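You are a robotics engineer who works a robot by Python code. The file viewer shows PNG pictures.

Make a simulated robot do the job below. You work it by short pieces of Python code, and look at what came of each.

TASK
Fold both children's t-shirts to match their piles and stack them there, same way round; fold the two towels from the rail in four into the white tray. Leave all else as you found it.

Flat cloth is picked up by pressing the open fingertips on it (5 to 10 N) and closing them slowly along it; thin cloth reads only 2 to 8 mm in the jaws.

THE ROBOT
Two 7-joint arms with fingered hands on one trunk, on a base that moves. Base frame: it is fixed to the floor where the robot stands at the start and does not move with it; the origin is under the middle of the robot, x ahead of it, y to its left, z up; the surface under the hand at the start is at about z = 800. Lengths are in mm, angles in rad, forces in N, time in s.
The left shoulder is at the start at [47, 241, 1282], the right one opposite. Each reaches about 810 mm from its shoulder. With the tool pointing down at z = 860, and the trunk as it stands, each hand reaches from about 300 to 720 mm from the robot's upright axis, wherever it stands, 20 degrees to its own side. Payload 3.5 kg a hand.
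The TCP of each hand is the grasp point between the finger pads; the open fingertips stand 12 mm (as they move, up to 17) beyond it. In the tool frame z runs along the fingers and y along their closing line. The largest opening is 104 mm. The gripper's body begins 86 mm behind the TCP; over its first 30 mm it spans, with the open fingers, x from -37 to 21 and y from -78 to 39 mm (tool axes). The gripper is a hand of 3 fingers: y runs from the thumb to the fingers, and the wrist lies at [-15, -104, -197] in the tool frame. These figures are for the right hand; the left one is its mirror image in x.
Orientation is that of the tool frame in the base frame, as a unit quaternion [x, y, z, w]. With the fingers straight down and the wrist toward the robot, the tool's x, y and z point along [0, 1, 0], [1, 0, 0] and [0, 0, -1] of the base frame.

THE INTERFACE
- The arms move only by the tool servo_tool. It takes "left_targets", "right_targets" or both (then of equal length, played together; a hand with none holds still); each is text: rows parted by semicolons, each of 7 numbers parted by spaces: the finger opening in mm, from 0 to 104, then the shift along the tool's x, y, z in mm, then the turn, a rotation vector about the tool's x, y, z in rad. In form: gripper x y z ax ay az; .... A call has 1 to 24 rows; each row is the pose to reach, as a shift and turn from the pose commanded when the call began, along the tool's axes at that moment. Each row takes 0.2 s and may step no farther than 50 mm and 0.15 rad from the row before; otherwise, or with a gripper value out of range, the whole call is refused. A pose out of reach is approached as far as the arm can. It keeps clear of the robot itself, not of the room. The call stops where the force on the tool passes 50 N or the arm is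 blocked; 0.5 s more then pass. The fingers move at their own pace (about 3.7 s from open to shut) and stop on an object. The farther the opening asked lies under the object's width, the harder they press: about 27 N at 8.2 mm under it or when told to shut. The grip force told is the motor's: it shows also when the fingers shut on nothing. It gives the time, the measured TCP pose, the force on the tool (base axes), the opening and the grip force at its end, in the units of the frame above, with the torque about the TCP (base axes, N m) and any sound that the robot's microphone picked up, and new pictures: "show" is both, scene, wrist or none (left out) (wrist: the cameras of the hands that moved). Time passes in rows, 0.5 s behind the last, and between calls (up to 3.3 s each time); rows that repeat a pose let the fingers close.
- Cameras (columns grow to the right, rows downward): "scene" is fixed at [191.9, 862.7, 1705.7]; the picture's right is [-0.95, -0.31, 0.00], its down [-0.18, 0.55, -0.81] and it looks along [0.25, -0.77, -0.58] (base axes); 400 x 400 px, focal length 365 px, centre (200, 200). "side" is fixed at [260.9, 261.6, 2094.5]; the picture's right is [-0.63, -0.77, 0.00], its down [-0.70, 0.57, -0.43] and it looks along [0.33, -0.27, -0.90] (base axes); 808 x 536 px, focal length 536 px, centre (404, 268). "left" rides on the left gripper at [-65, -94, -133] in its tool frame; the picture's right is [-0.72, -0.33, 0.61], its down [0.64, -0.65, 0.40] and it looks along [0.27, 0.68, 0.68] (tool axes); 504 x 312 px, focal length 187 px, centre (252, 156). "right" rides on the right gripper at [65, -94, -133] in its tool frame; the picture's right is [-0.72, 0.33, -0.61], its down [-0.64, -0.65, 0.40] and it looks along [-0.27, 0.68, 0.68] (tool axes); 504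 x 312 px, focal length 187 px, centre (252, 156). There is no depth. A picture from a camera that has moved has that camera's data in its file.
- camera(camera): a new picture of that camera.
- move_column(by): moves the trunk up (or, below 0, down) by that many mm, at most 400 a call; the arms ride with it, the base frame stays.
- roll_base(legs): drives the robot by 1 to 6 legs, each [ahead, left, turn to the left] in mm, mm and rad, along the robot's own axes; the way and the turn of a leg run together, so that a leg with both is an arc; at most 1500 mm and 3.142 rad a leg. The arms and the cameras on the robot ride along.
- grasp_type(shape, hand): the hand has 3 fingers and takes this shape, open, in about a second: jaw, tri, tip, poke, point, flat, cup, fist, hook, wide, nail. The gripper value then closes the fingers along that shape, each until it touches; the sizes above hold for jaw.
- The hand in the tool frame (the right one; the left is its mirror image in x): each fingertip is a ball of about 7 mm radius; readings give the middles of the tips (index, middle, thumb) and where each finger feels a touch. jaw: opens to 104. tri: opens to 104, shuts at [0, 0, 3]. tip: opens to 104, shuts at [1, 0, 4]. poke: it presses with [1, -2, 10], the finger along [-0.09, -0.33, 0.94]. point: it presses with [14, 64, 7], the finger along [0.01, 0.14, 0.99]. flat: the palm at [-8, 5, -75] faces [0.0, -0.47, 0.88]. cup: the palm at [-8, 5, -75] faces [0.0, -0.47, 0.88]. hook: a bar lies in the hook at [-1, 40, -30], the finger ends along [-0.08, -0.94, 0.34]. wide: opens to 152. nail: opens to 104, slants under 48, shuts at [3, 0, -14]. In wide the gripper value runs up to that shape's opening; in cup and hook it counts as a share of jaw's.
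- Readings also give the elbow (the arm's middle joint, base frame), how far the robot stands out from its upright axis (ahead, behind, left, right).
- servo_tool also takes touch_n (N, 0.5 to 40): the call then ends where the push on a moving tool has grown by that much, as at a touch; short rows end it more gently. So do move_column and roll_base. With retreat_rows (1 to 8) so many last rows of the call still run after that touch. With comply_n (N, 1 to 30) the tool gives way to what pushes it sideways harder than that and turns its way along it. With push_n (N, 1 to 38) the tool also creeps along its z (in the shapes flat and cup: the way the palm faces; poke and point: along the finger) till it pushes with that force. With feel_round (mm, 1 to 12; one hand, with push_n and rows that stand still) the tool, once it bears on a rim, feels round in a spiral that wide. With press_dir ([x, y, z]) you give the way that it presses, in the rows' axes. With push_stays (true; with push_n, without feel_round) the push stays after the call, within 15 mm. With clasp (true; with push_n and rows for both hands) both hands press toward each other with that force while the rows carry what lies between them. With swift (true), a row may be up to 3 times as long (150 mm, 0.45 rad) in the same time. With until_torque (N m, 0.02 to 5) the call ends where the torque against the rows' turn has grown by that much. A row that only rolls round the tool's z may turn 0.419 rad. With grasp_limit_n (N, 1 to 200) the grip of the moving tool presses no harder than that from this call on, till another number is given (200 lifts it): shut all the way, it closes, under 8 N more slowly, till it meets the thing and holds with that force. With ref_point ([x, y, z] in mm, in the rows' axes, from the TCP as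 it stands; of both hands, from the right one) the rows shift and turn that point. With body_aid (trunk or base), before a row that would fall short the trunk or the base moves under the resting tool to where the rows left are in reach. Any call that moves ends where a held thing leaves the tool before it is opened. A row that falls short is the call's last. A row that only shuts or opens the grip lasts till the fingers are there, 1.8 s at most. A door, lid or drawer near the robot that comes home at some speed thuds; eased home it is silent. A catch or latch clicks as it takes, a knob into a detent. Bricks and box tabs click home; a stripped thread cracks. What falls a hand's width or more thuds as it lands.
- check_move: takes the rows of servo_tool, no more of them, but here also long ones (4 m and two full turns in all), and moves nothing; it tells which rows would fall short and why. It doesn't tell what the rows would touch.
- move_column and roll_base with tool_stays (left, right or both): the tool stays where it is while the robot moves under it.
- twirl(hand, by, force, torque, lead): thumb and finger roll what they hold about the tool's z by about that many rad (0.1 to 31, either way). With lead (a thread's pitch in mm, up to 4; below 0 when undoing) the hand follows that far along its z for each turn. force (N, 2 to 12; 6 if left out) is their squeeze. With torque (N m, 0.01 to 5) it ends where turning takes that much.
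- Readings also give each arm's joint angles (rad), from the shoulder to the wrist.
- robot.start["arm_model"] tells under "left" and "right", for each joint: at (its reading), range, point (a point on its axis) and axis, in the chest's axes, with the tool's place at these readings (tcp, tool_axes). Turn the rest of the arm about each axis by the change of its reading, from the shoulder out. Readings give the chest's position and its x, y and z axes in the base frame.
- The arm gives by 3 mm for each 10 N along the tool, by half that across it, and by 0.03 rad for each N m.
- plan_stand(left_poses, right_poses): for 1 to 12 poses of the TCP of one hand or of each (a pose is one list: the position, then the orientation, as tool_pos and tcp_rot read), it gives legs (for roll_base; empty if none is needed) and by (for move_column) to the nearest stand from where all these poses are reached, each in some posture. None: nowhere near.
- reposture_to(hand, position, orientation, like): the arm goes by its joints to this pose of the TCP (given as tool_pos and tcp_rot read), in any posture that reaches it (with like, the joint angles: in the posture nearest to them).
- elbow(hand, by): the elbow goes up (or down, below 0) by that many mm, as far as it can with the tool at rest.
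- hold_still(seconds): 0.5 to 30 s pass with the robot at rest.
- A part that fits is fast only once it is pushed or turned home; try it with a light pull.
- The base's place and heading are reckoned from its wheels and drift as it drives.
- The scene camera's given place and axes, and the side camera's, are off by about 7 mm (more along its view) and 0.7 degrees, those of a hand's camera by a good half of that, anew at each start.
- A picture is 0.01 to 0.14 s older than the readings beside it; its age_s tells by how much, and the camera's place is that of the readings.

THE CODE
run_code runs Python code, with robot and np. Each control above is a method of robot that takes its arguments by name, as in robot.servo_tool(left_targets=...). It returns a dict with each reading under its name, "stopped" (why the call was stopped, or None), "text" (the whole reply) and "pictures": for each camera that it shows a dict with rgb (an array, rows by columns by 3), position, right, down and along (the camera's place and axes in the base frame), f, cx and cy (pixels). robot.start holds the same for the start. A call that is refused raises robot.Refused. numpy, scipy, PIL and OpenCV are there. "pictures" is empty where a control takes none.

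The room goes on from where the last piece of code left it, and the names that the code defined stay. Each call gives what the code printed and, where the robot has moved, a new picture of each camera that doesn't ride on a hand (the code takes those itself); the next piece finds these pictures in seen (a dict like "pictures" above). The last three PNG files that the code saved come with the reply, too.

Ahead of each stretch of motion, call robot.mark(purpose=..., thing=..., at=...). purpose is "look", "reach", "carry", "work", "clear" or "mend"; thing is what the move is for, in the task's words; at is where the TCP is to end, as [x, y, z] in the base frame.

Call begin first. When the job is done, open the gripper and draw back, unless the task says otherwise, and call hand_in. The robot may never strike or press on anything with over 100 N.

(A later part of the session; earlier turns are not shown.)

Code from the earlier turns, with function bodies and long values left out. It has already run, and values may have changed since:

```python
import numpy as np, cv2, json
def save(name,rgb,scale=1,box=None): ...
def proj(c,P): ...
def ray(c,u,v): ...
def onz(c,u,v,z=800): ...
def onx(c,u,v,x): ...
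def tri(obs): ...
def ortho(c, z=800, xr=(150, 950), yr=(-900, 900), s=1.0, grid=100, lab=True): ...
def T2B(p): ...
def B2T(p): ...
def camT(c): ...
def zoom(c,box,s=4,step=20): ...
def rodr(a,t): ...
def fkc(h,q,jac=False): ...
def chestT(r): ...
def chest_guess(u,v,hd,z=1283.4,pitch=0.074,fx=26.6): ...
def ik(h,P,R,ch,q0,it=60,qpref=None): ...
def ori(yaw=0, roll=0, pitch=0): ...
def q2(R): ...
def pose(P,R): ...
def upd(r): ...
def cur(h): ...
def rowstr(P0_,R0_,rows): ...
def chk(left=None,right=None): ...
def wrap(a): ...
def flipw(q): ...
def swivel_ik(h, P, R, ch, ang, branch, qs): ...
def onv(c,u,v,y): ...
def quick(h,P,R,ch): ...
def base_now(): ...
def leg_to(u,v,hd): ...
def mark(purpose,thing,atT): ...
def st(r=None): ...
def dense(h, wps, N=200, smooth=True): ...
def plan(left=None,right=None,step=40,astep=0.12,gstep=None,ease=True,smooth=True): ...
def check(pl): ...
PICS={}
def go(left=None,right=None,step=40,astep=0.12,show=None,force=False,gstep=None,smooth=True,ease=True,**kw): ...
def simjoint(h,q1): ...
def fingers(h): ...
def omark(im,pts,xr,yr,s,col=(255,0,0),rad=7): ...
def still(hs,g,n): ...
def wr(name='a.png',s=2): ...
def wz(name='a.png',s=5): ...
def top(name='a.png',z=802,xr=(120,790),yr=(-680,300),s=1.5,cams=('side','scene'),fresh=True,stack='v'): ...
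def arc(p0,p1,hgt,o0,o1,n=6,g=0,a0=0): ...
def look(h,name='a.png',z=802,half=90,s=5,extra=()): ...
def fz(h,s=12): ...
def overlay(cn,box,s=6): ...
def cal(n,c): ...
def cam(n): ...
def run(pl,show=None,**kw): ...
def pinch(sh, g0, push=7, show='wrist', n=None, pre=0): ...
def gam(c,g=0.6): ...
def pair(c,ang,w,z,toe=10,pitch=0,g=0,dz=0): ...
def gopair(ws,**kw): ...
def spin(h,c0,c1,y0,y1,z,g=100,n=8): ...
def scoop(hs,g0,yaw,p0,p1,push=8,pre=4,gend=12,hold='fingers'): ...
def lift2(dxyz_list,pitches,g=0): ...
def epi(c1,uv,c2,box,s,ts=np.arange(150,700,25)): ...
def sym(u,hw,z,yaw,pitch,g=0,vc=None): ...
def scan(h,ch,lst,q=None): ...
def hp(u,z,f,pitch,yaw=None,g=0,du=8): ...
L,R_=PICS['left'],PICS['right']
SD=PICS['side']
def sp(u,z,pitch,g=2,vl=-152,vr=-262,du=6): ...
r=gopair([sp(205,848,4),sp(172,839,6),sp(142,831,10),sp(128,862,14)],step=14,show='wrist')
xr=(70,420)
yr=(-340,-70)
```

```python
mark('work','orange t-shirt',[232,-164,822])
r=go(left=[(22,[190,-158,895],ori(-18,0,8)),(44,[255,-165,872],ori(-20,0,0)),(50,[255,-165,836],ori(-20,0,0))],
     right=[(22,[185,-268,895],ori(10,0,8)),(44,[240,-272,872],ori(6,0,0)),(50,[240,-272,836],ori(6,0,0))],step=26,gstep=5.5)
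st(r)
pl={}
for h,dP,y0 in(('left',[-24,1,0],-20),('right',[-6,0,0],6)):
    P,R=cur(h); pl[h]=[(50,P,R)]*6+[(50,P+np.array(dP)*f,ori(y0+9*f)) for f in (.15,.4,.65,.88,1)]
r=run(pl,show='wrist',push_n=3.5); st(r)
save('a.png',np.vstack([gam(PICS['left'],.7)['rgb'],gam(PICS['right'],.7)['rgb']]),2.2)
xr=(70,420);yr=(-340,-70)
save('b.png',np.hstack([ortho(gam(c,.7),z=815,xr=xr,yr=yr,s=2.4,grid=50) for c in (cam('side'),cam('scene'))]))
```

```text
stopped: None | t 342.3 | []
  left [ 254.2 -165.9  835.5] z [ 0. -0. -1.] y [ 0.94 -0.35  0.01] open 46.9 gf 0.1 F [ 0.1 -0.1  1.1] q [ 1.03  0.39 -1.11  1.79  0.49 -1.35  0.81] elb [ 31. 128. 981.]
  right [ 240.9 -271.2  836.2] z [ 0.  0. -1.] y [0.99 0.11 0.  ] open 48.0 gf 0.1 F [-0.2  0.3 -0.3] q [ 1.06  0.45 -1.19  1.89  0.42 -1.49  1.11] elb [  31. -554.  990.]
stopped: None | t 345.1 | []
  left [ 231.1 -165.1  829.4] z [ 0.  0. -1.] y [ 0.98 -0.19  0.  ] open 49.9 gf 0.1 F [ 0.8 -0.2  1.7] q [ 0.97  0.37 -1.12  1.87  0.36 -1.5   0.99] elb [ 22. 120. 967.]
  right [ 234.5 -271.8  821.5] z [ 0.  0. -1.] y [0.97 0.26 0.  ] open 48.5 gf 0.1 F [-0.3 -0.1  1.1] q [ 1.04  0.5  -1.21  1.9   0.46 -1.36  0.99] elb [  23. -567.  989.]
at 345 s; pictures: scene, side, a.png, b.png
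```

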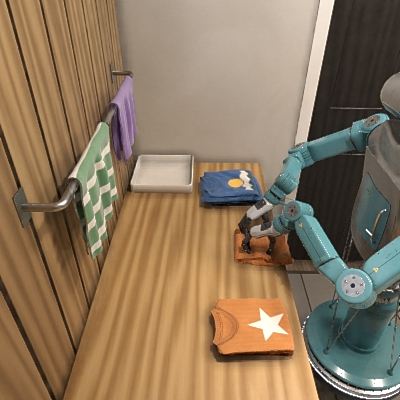

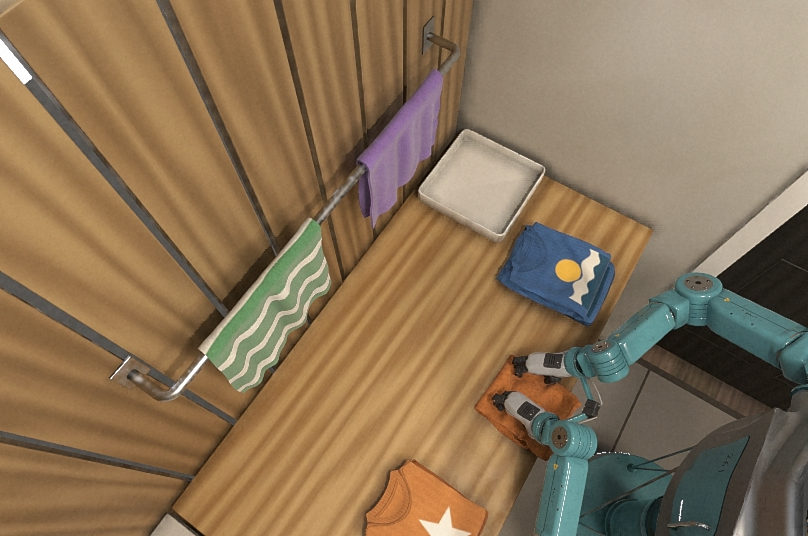

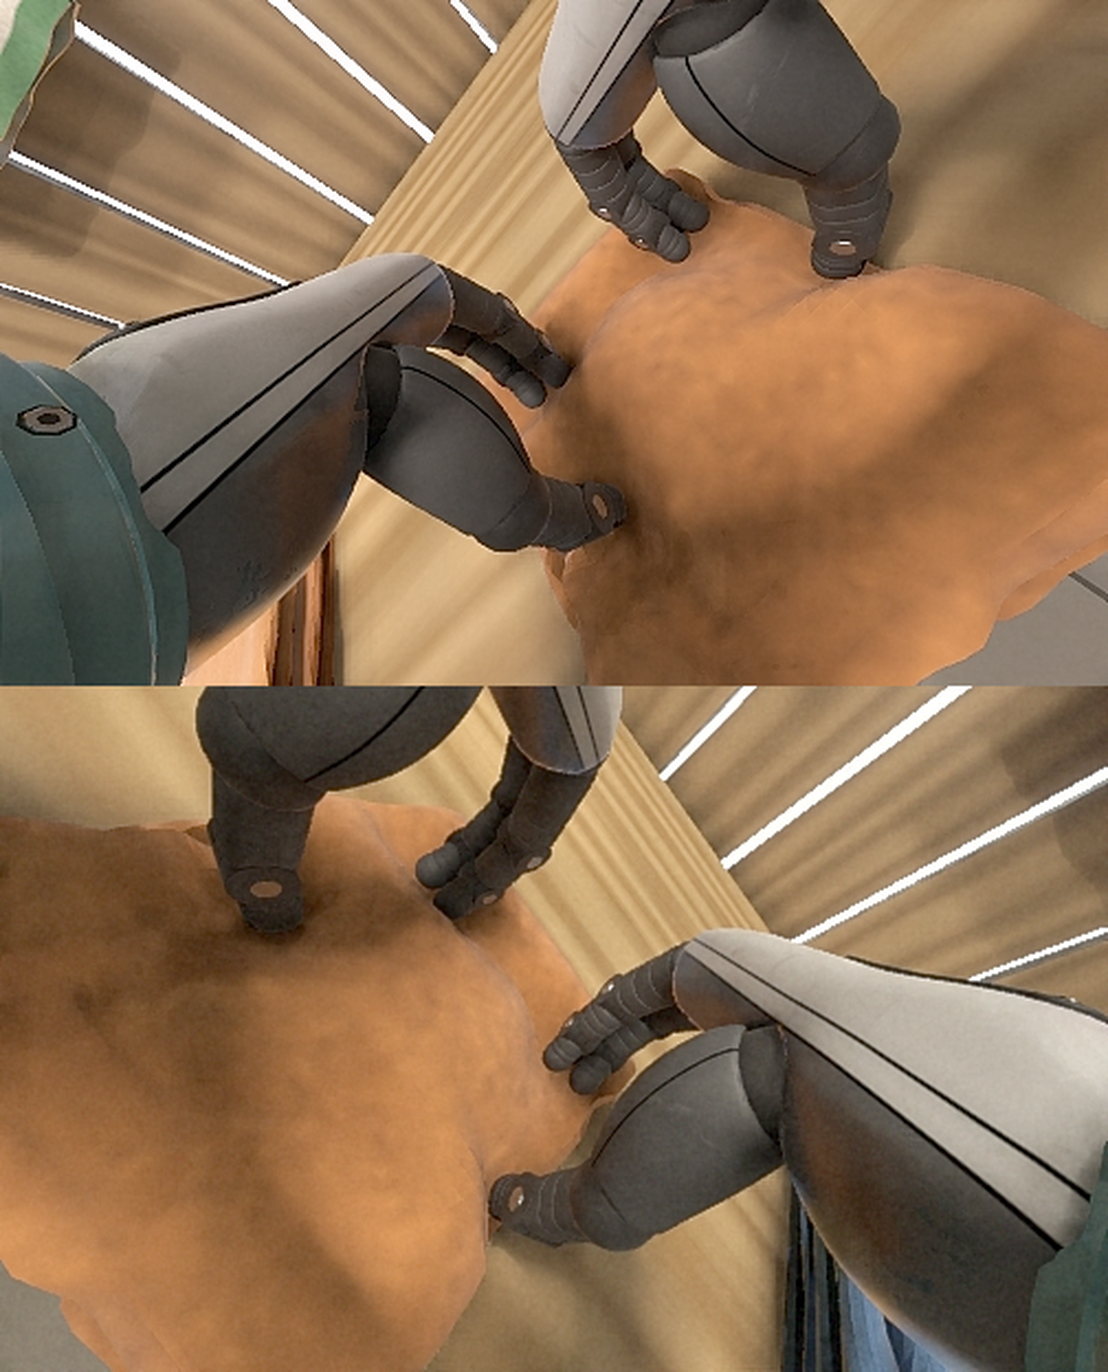

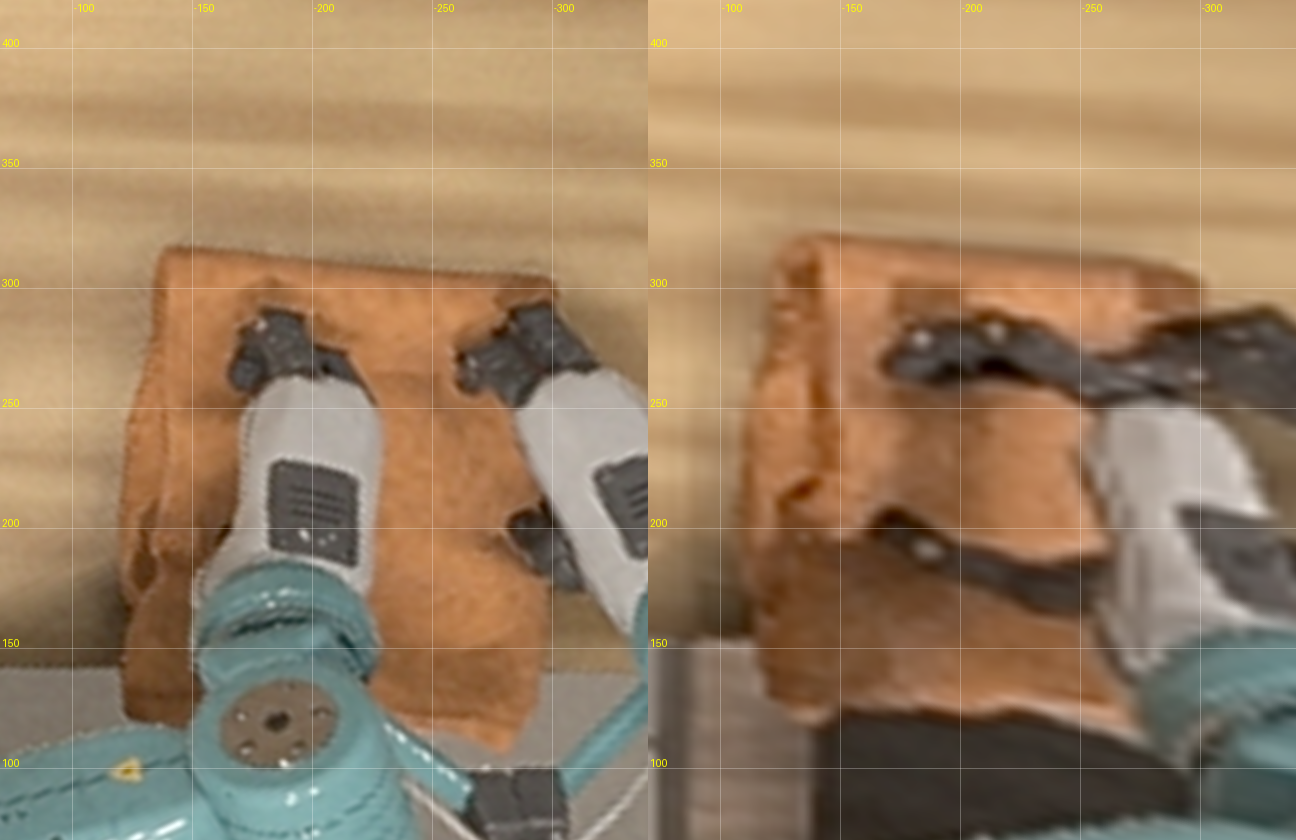

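```python
pl={}
for h,dP,y0 in(('left',[-15,0,0],-11),('right',[-7,0,0],15)):
    P,R=cur(h); pl[h]=[(50,P+np.array(dP)*f,ori(y0+3*f)) for f in (.2,.6,1)]
r=run(pl,push_n=3.5)
mark('reach','orange t-shirt',[131,-147,808])
def cp(u,z,pitch,g,vl=-146,vr=-262,yaw=16):
    return (g,[u,vl,z],ori(-yaw,0,pitch)),(g,[u,vr,z],ori(yaw,0,pitch))
ws=[((52,[212,-164,872],ori(-10,0,3)),(52,[222,-271,868],ori(17,0,3))),cp(150,885,26,56),cp(108,850,46,58),cp(100,822,55,58)]
pl=plan(left=[w[0] for w in ws]+[cp(131,805,55,58)[0]],right=[w[1] for w in ws]+[cp(131,805,55,58)[1]],step=28); print(check(pl))
r=gopair(ws,step=28,show='wrist'); st(r)
save('a.png',np.vstack([gam(PICS['left'],.6)['rgb'],gam(PICS['right'],.6)['rgb']]),2.2)
xr=(70,420);yr=(-340,-70)
save('b.png',np.hstack([ortho(gam(c,.7),z=815,xr=xr,yr=yr,s=2.4,grid=50) for c in (cam('side'),cam('scene'))]))
```

```text
every row is in reach
stopped: None | t 349.7 | []
  left [ 100.1 -146.1  821. ] z [ 0.79 -0.23 -0.57] y [ 0.55 -0.16  0.82] open 56.9 gf 0.0 F [ 1.6 -0.7  2.4] q [ 0.45  0.67 -1.58  2.09 -1.38 -1.27  1.74] elb [-126.  200.  916.]
  right [  98.8 -261.5  821.6] z [ 0.78  0.22 -0.58] y [0.56 0.16 0.81] open 56.9 gf 0.1 F [-0.8  0.6  1.5] q [ 0.53  0.66 -1.68  2.1  -1.33 -1.35  1.74] elb [-107. -608.  920.]
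at 350 s; pictures: scene, side, a.png, b.png
```

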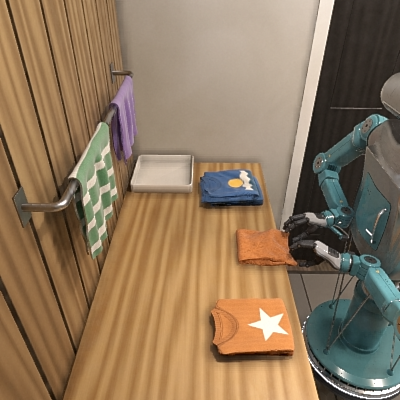

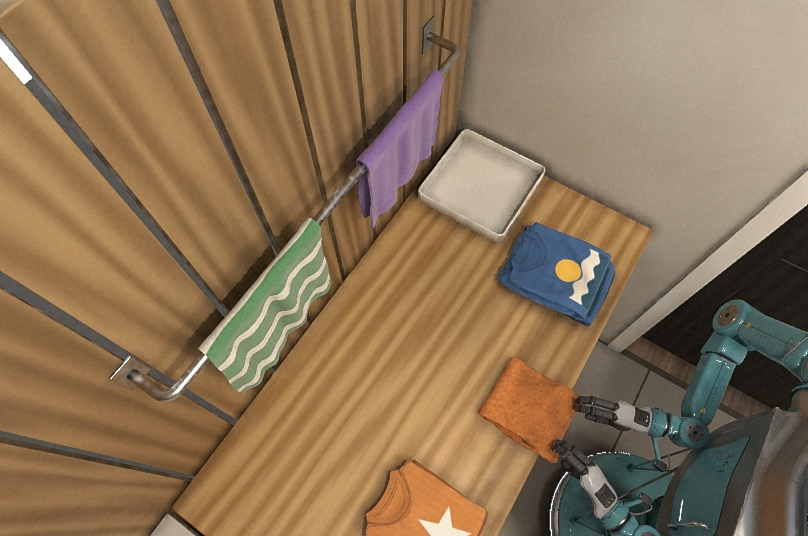

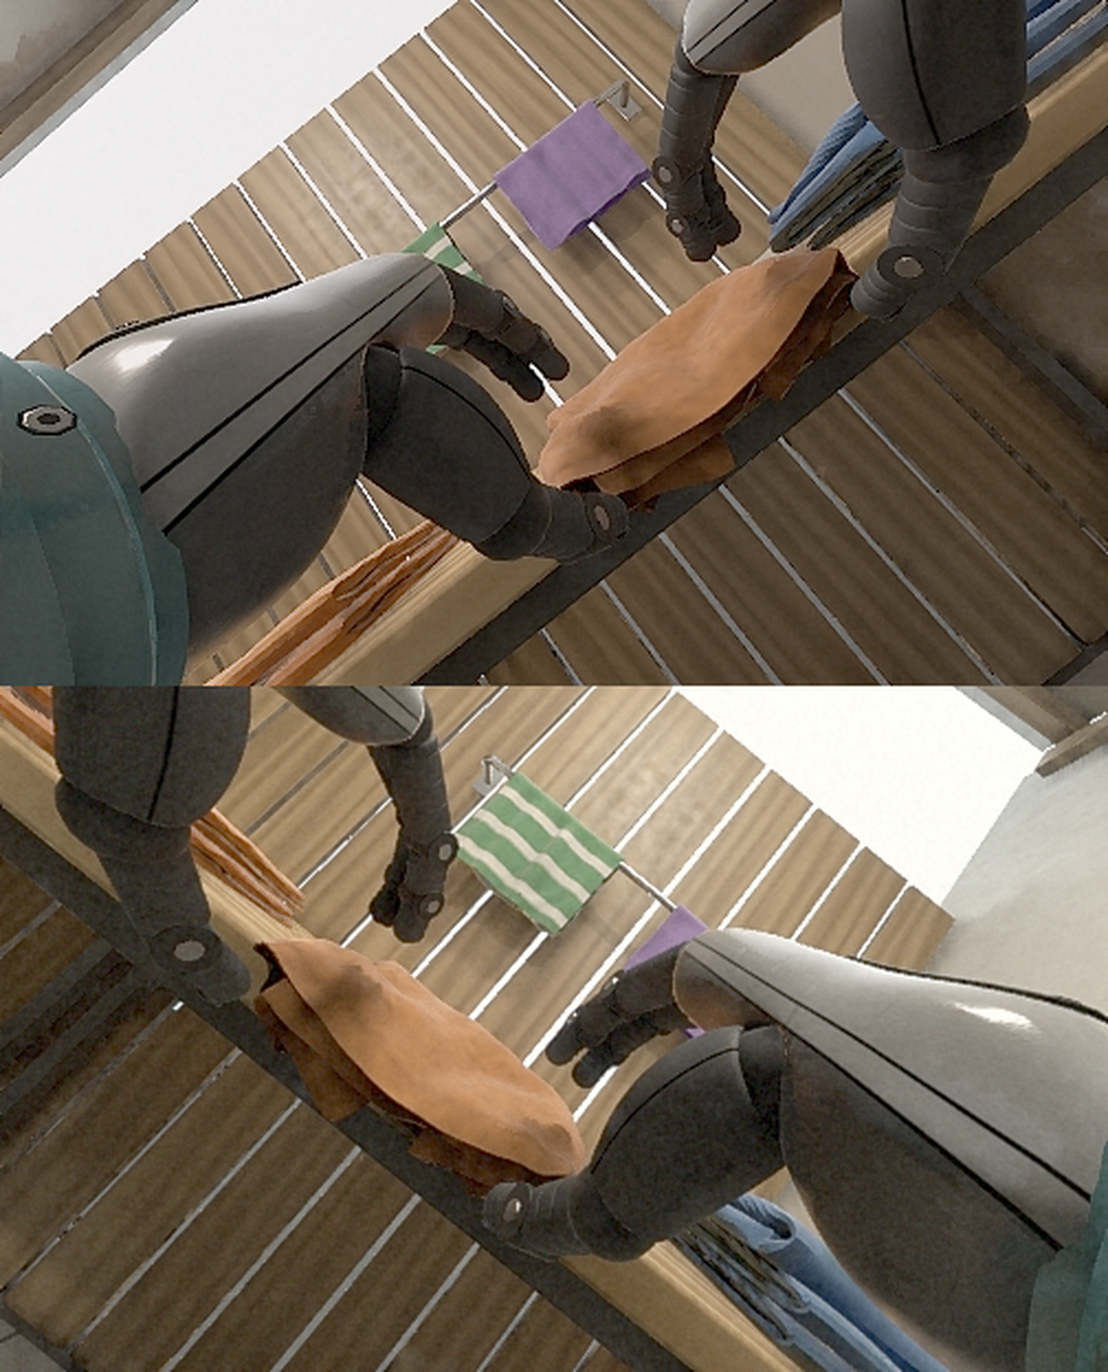

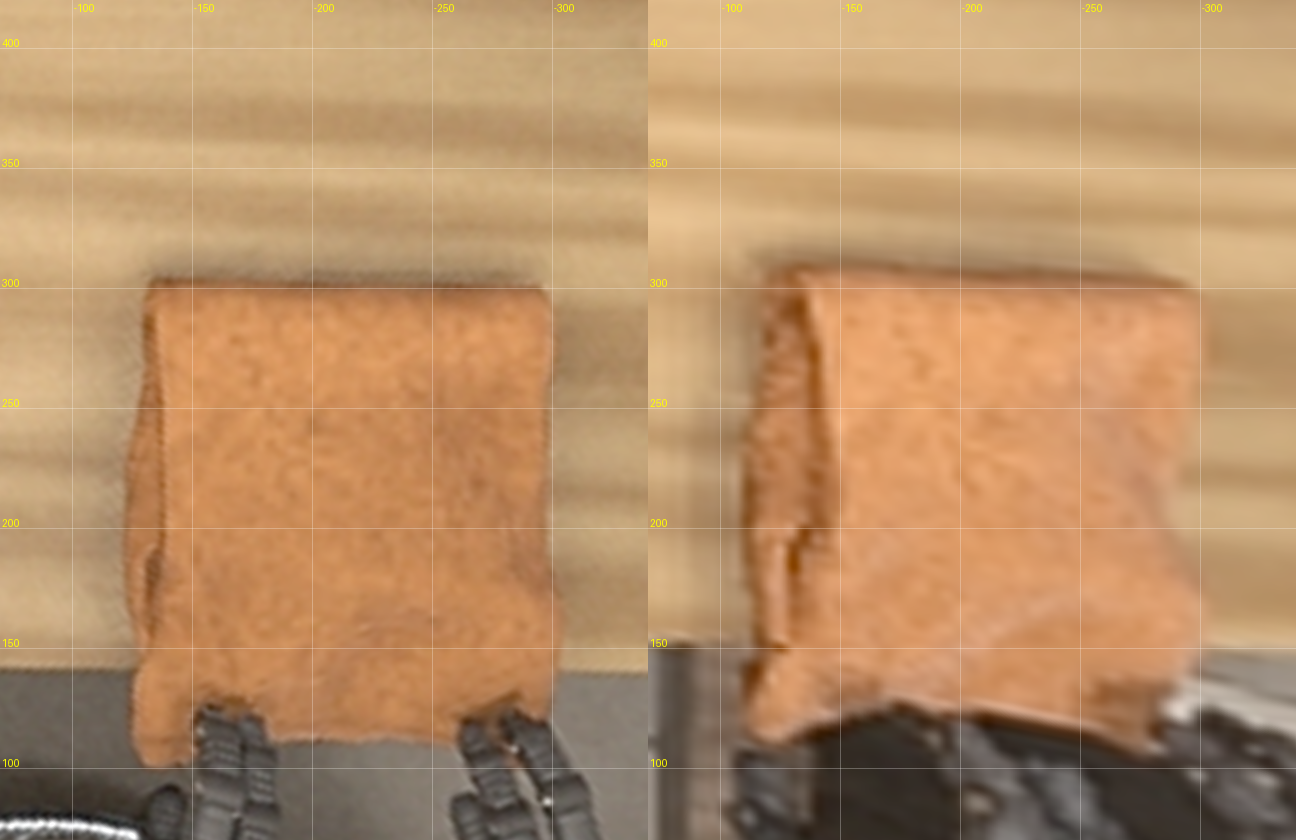

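```python
L,R_=PICS['left'],PICS['right']
save('a.png',np.hstack([zoom(gam(L,.45),(235,100,405,250),5.6,10),zoom(gam(R_,.45),(100,100,270,250),5.6,10)]))
print(fingers('left').round(),fingers('right').round())
```

```text
[[ 121. -158.  848.]
 [ 125. -142.  849.]
 [  82. -141.  789.]] [[ 120. -249.  849.]
 [ 125. -266.  849.]
 [  81. -266.  789.]]
at 350 s; pictures: a.png
```

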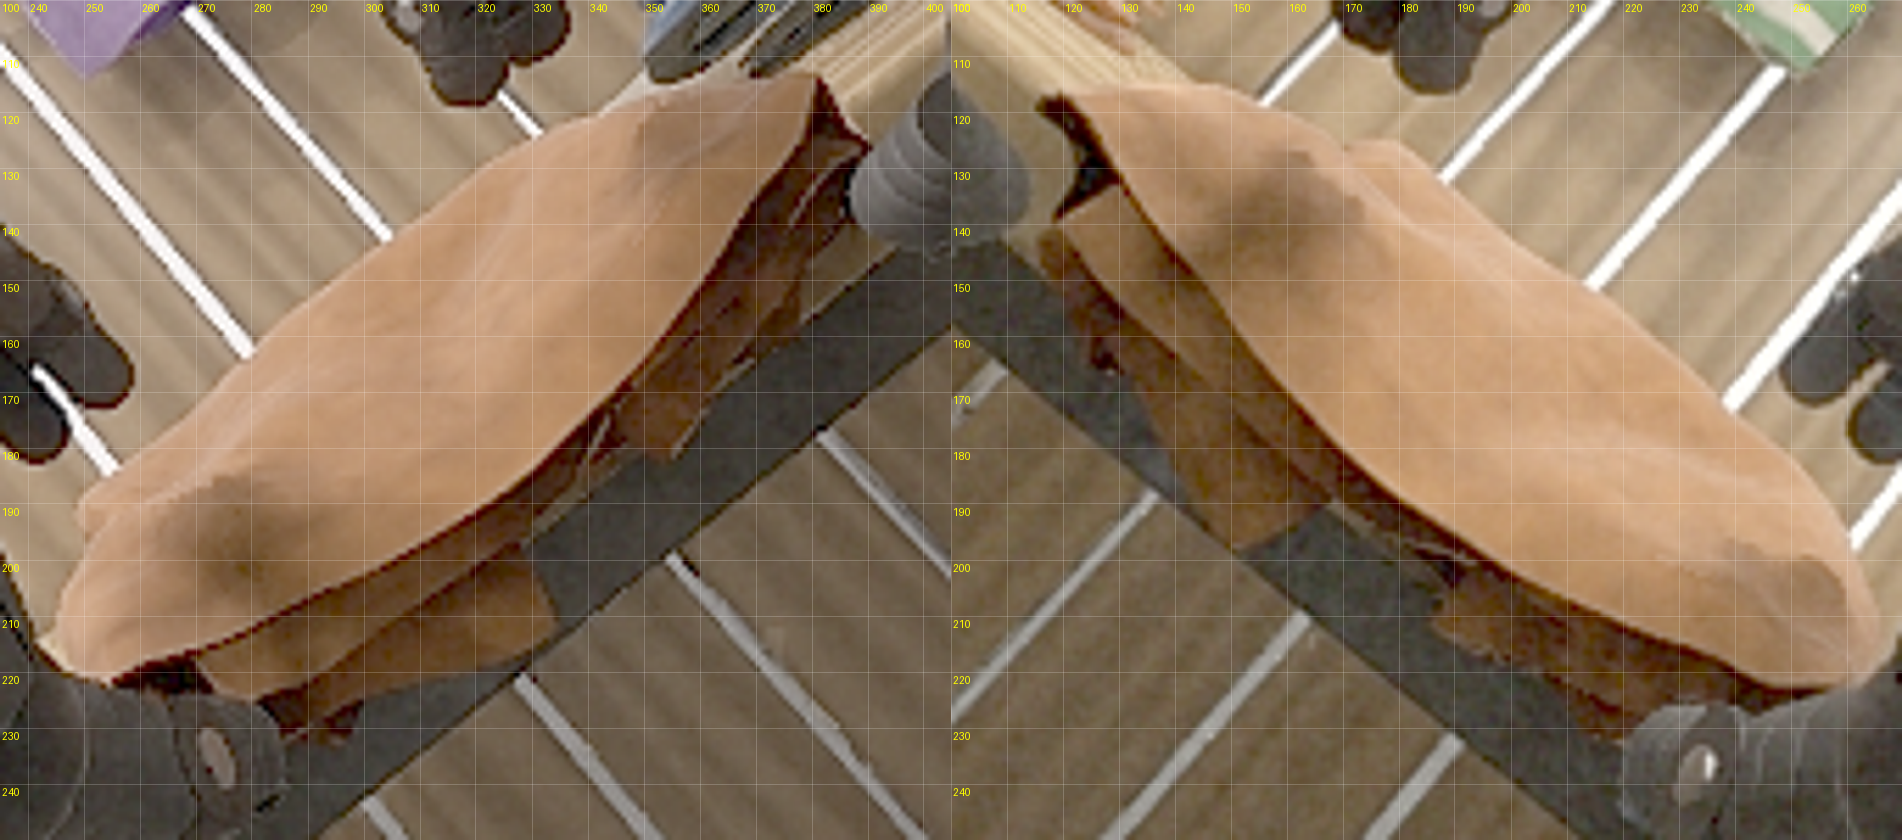

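```python
for nm,a,b in [('Lflap corner',(334,211),(151,198)),('Rflap corner',(354,182),(186,211)),('L neck?',(297,232),(126,167)),('Lmid',(280,225),(118,139)),('top L',(252,222),(116,118)),('top R',(381,113.5),(262,222)),('R low',(377,155),(217,232))]:
    print(nm,tri([(L,*a),(R_,*b)]))
# table's lower front edge and the apron's lower edge, if at u=142
for q in [(400,141),(330,194)]: print(onx(L,*q,142).round())
for q in [(404,158),(333,216)]: print(onx(L,*q,142).round(),onx(L,*q,170).round())
```

```text
Lflap corner (array([ 110.7, -191.7,  764.9]), array([2.1, 2.1]))
Rflap corner (array([ 112.9, -224.3,  774.1]), array([1.2, 1.2]))
L neck? (array([ 116.5, -152. ,  770. ]), array([1.6, 1.6]))
Lmid (array([  83.6, -146.7,  791.4]), array([1.1, 1.1]))
top L (array([  89.8, -128.8,  804.5]), array([3.1, 3.1]))
top R (array([ 112.2, -288.6,  809.3]), array([0.3, 0.3]))
R low (array([ 116.2, -260. ,  777.7]), array([2.7, 2.7]))
[ 142. -301.  771.]
[ 142. -205.  774.]
[ 142. -291.  755.] [ 170. -308.  746.]
[ 142. -192.  755.] [ 170. -195.  746.]
at 350 s; pictures: none, as the robot has not moved
```

```python
def th(u,z,g,vl=-147,vr=-259,yaw=19,pitch=55,gc=None):
    out=[]
    for sg,v in((-1,vl),(1,vr)):
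        R=ori(sg*yaw,0,pitch); out.append((g if gc is None else gc,np.array([u,v,z])-R@np.array([0,-(g/2+7),2.6]),R))
    return out
r=gopair([th(84,762,84),th(100,750,98),th(126,752,98)],step=18,gstep=5.5,show='wrist'); st(r)
print(fingers('left').round(),fingers('right').round())
a=np.hstack([zoom(gam(PICS['left'],.45),(215,80,415,290),4.6,0),zoom(gam(PICS['right'],.45),(90,80,290,290),4.6,0)])
save('a.png',a)
```

```text
stopped: None | t 352.3 | []
  left [ 154.1 -156.   799.3] z [ 0.77 -0.26 -0.58] y [ 0.55 -0.19  0.82] open 96.0 gf 0.0 F [ 1.  -1.3  1.9] q [ 0.56  0.63 -1.54  1.93 -1.29 -1.13  1.85] elb [-96. 190. 919.]
  right [ 155.3 -249.2  799.9] z [ 0.78  0.27 -0.57] y [0.54 0.19 0.82] open 96.7 gf 0.0 F [-0.7  0.4  1.1] q [ 0.64  0.62 -1.64  1.92 -1.26 -1.2   1.87] elb [ -77. -596.  925.]
[[ 184. -173.  838.]
 [ 192. -157.  843.]
 [ 124. -146.  751.]] [[ 186. -232.  842.]
 [ 192. -248.  843.]
 [ 127. -259.  752.]]
at 352 s; pictures: scene, side, a.png
```

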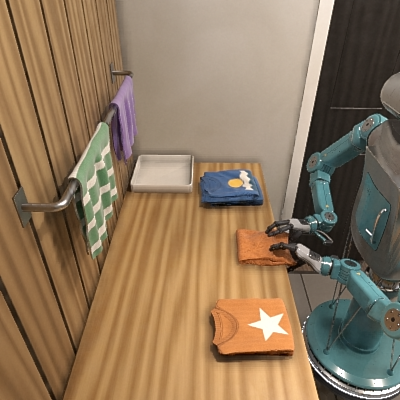

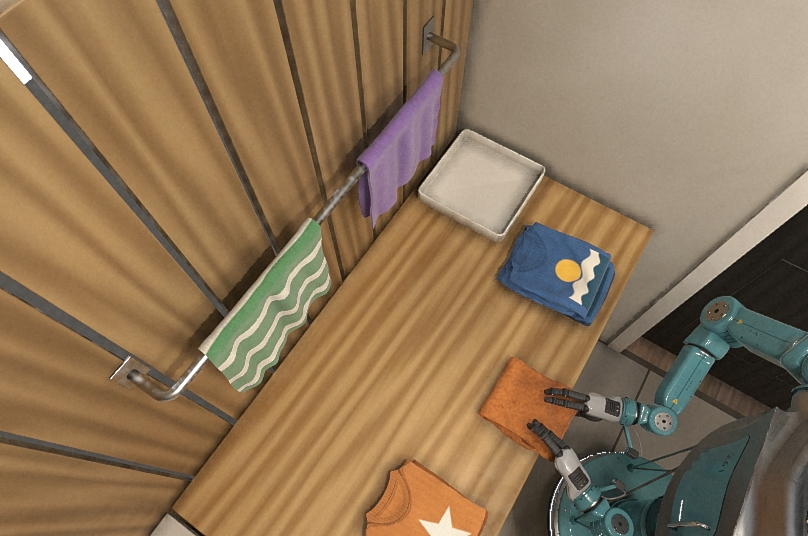

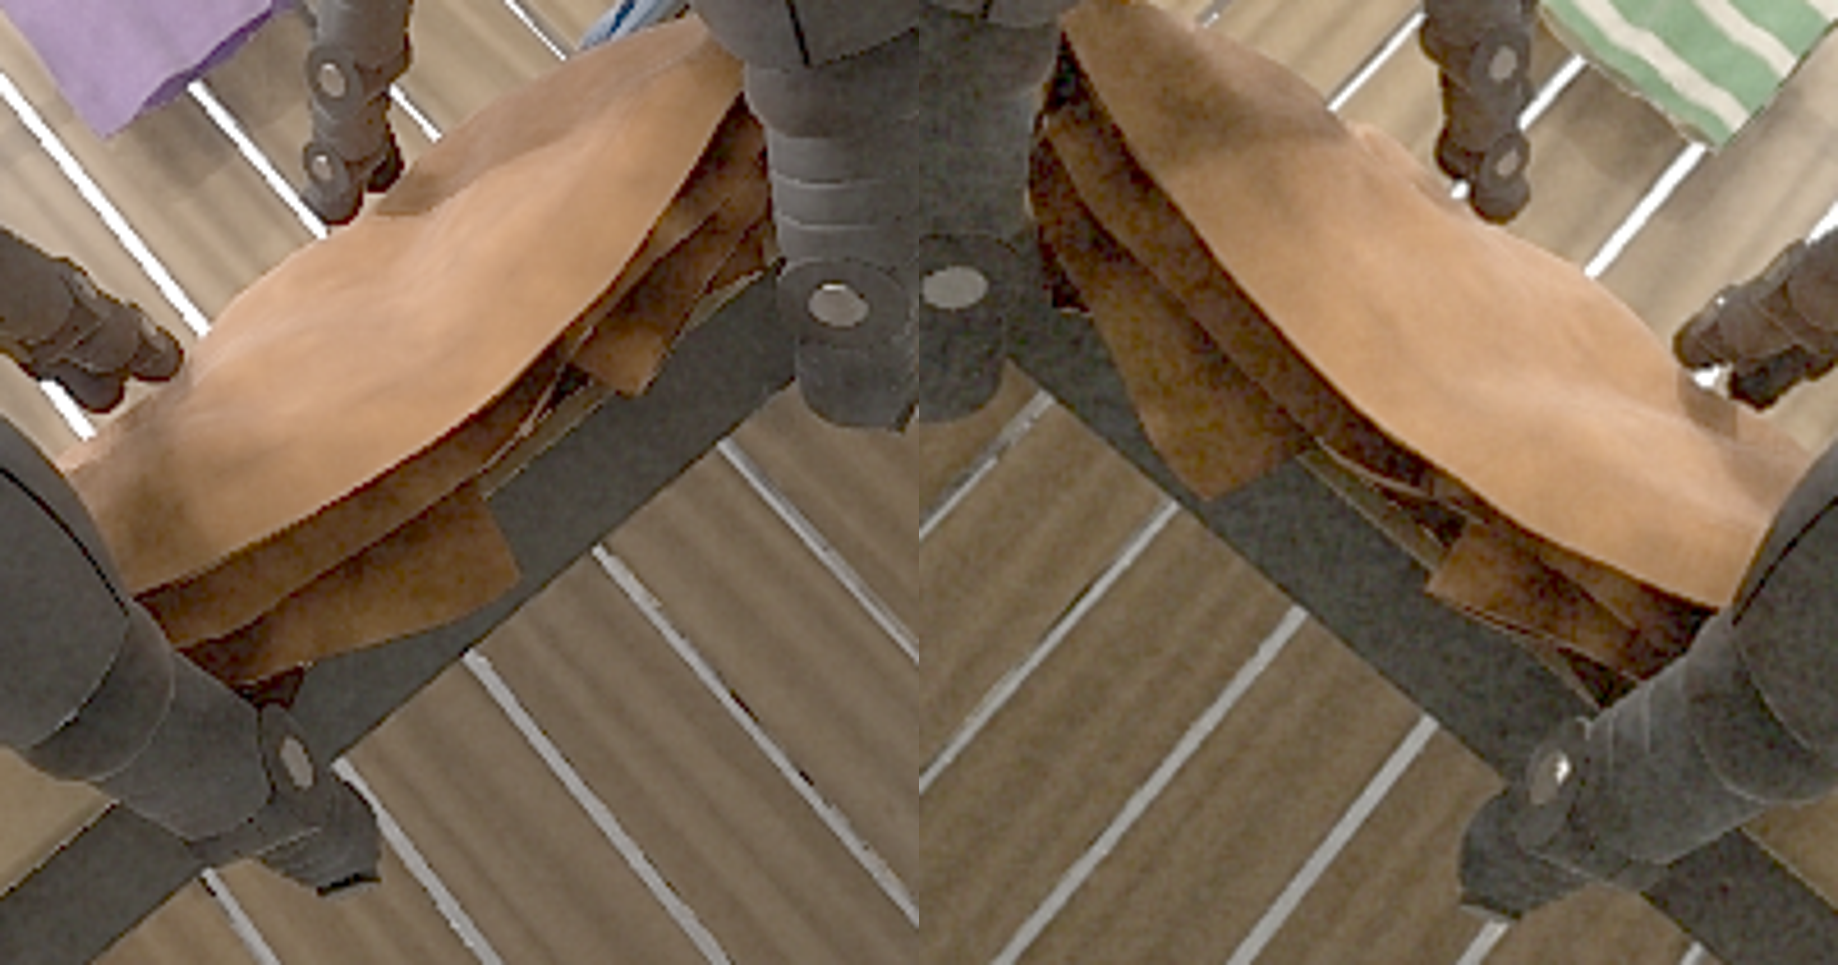

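```python
ws=[th(122,764,86),th(119,778,66),th(119,791,44),th(123,802,22),th(125,806,6,gc=0)]
pl=plan(left=[w[0] for w in ws],right=[w[1] for w in ws],step=18,gstep=5.3,ease=False)
for h in pl: pl[h]+=[pl[h][-1]]*3
print(check(pl),len(pl['left']))
r=run(pl,show='wrist'); st(r)
a=np.hstack([zoom(gam(PICS['left'],.45),(215,80,415,290),4.6,0),zoom(gam(PICS['right'],.45),(90,80,290,290),4.6,0)])
save('a.png',a)
xr=(70,420);yr=(-340,-70)
save('b.png',np.hstack([ortho(gam(c,.7),z=815,xr=xr,yr=yr,s=2.4,grid=50) for c in (cam('side'),cam('scene'))]))
```

```text
every row is in reach 22
stopped: None | t 358.4 | []
  left [ 128.4 -149.   816.3] z [ 0.78 -0.26 -0.57] y [ 0.54 -0.19  0.82] open 7.5 gf 26.9 F [ 1.5 -1.4  3.6] q [ 0.52  0.68 -1.55  2.04 -1.33 -1.17  1.79] elb [-111.  203.  922.]
  right [ 127.8 -257.9  815.7] z [ 0.78  0.27 -0.57] y [0.54 0.18 0.82] open 7.4 gf 26.7 F [-0.4  0.5  2.8] q [ 0.6   0.67 -1.65  2.04 -1.3  -1.24  1.82] elb [ -92. -610.  928.]
at 361 s; pictures: scene, side, a.png, b.png
```

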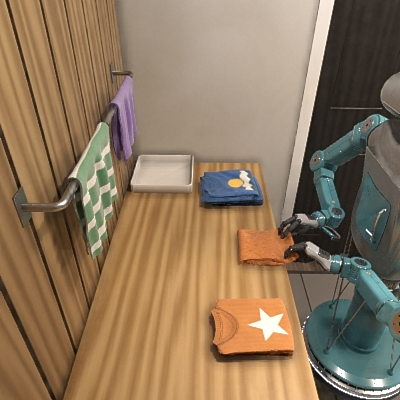

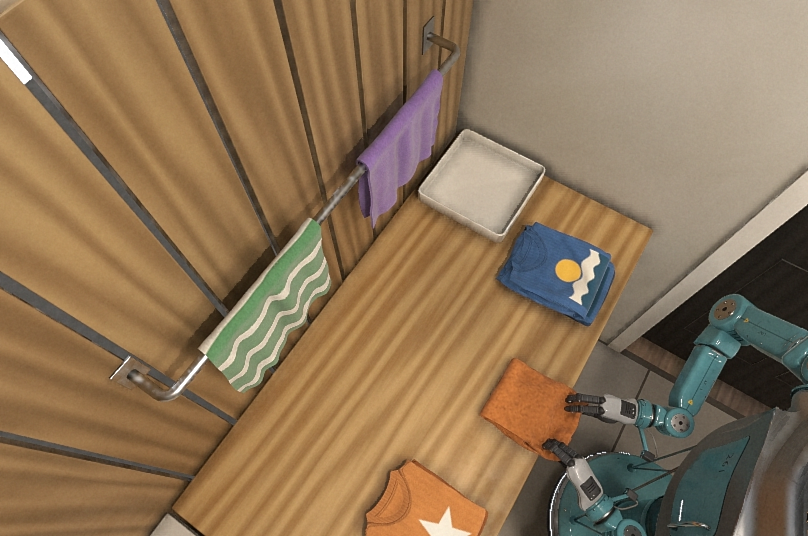

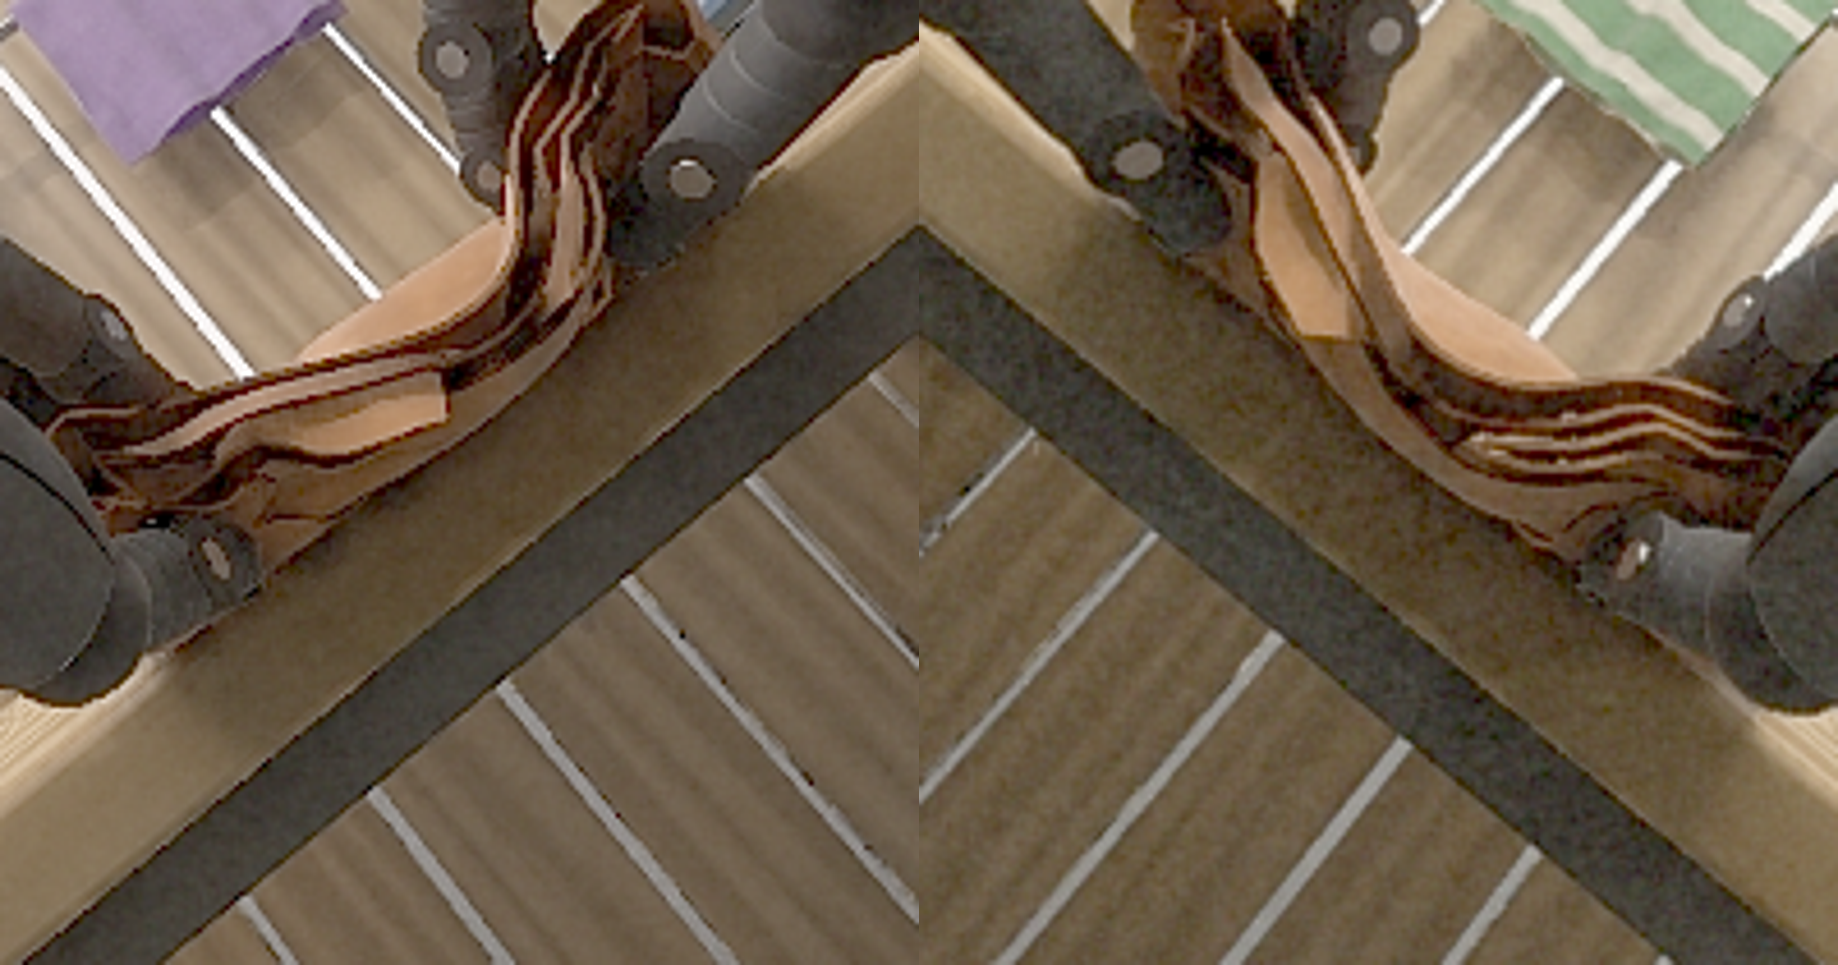

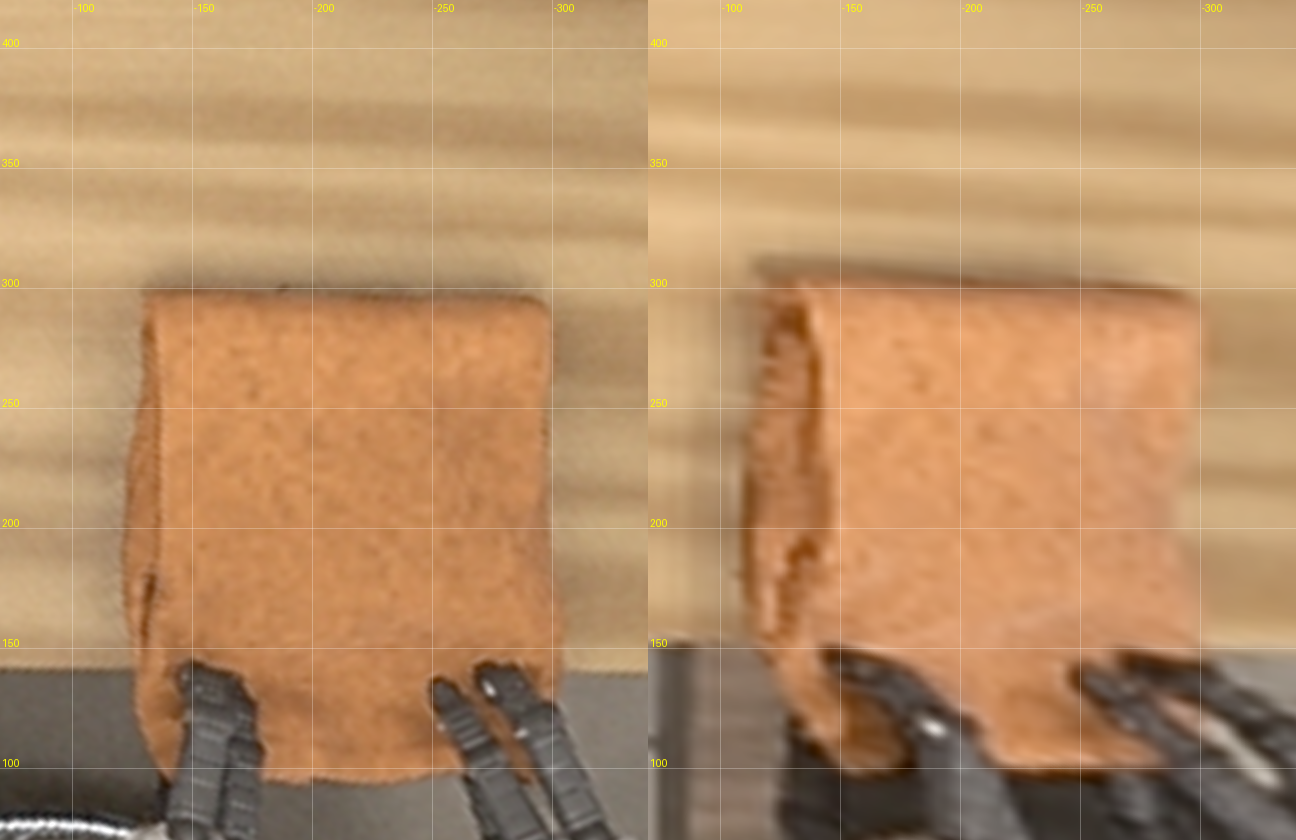

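```python
mark('carry','orange t-shirt',[355,190,860])
def cq(u,z,pitch,g=0,vc=-203.5,yaw=19,hw=54.5):
    return (g,[u,vc+hw,z],ori(-yaw,0,pitch)),(g,[u,vc-hw,z],ori(yaw,0,pitch))
r=gopair([cq(138,860,48),cq(175,935,34),cq(235,995,20),cq(270,1040,12)],step=24,astep=0.09,show='wrist'); st(r)
save('a.png',np.vstack([gam(PICS['left'],.7)['rgb'],gam(PICS['right'],.7)['rgb']]),2.2)
save('b.png',np.hstack([zoom(gam(cam('scene'),.7),(200,150,320,280),7,10),zoom(gam(cam('side'),.7),(450,300,610,460),5.6875,10)]))
```

```text
stopped: None | t 364.4 | []
  left [ 270.7 -149.8 1038.9] z [ 0.2  -0.07 -0.98] y [ 0.92 -0.32  0.21] open 4.6 gf 27.0 F [-0.4 -1.6  0.3] q [ 1.4   0.47 -1.    2.    0.72 -1.56  0.88] elb [  72.  150. 1081.]
  right [ 271.7 -257.3 1040. ] z [ 0.19  0.06 -0.98] y [0.93 0.32 0.2 ] open 4.6 gf 26.8 F [-0.5  0.8 -0.7] q [ 1.45  0.48 -1.05  1.99  0.75 -1.54  0.92] elb [  75. -562. 1094.]
at 367 s; pictures: scene, side, a.png, b.png
```

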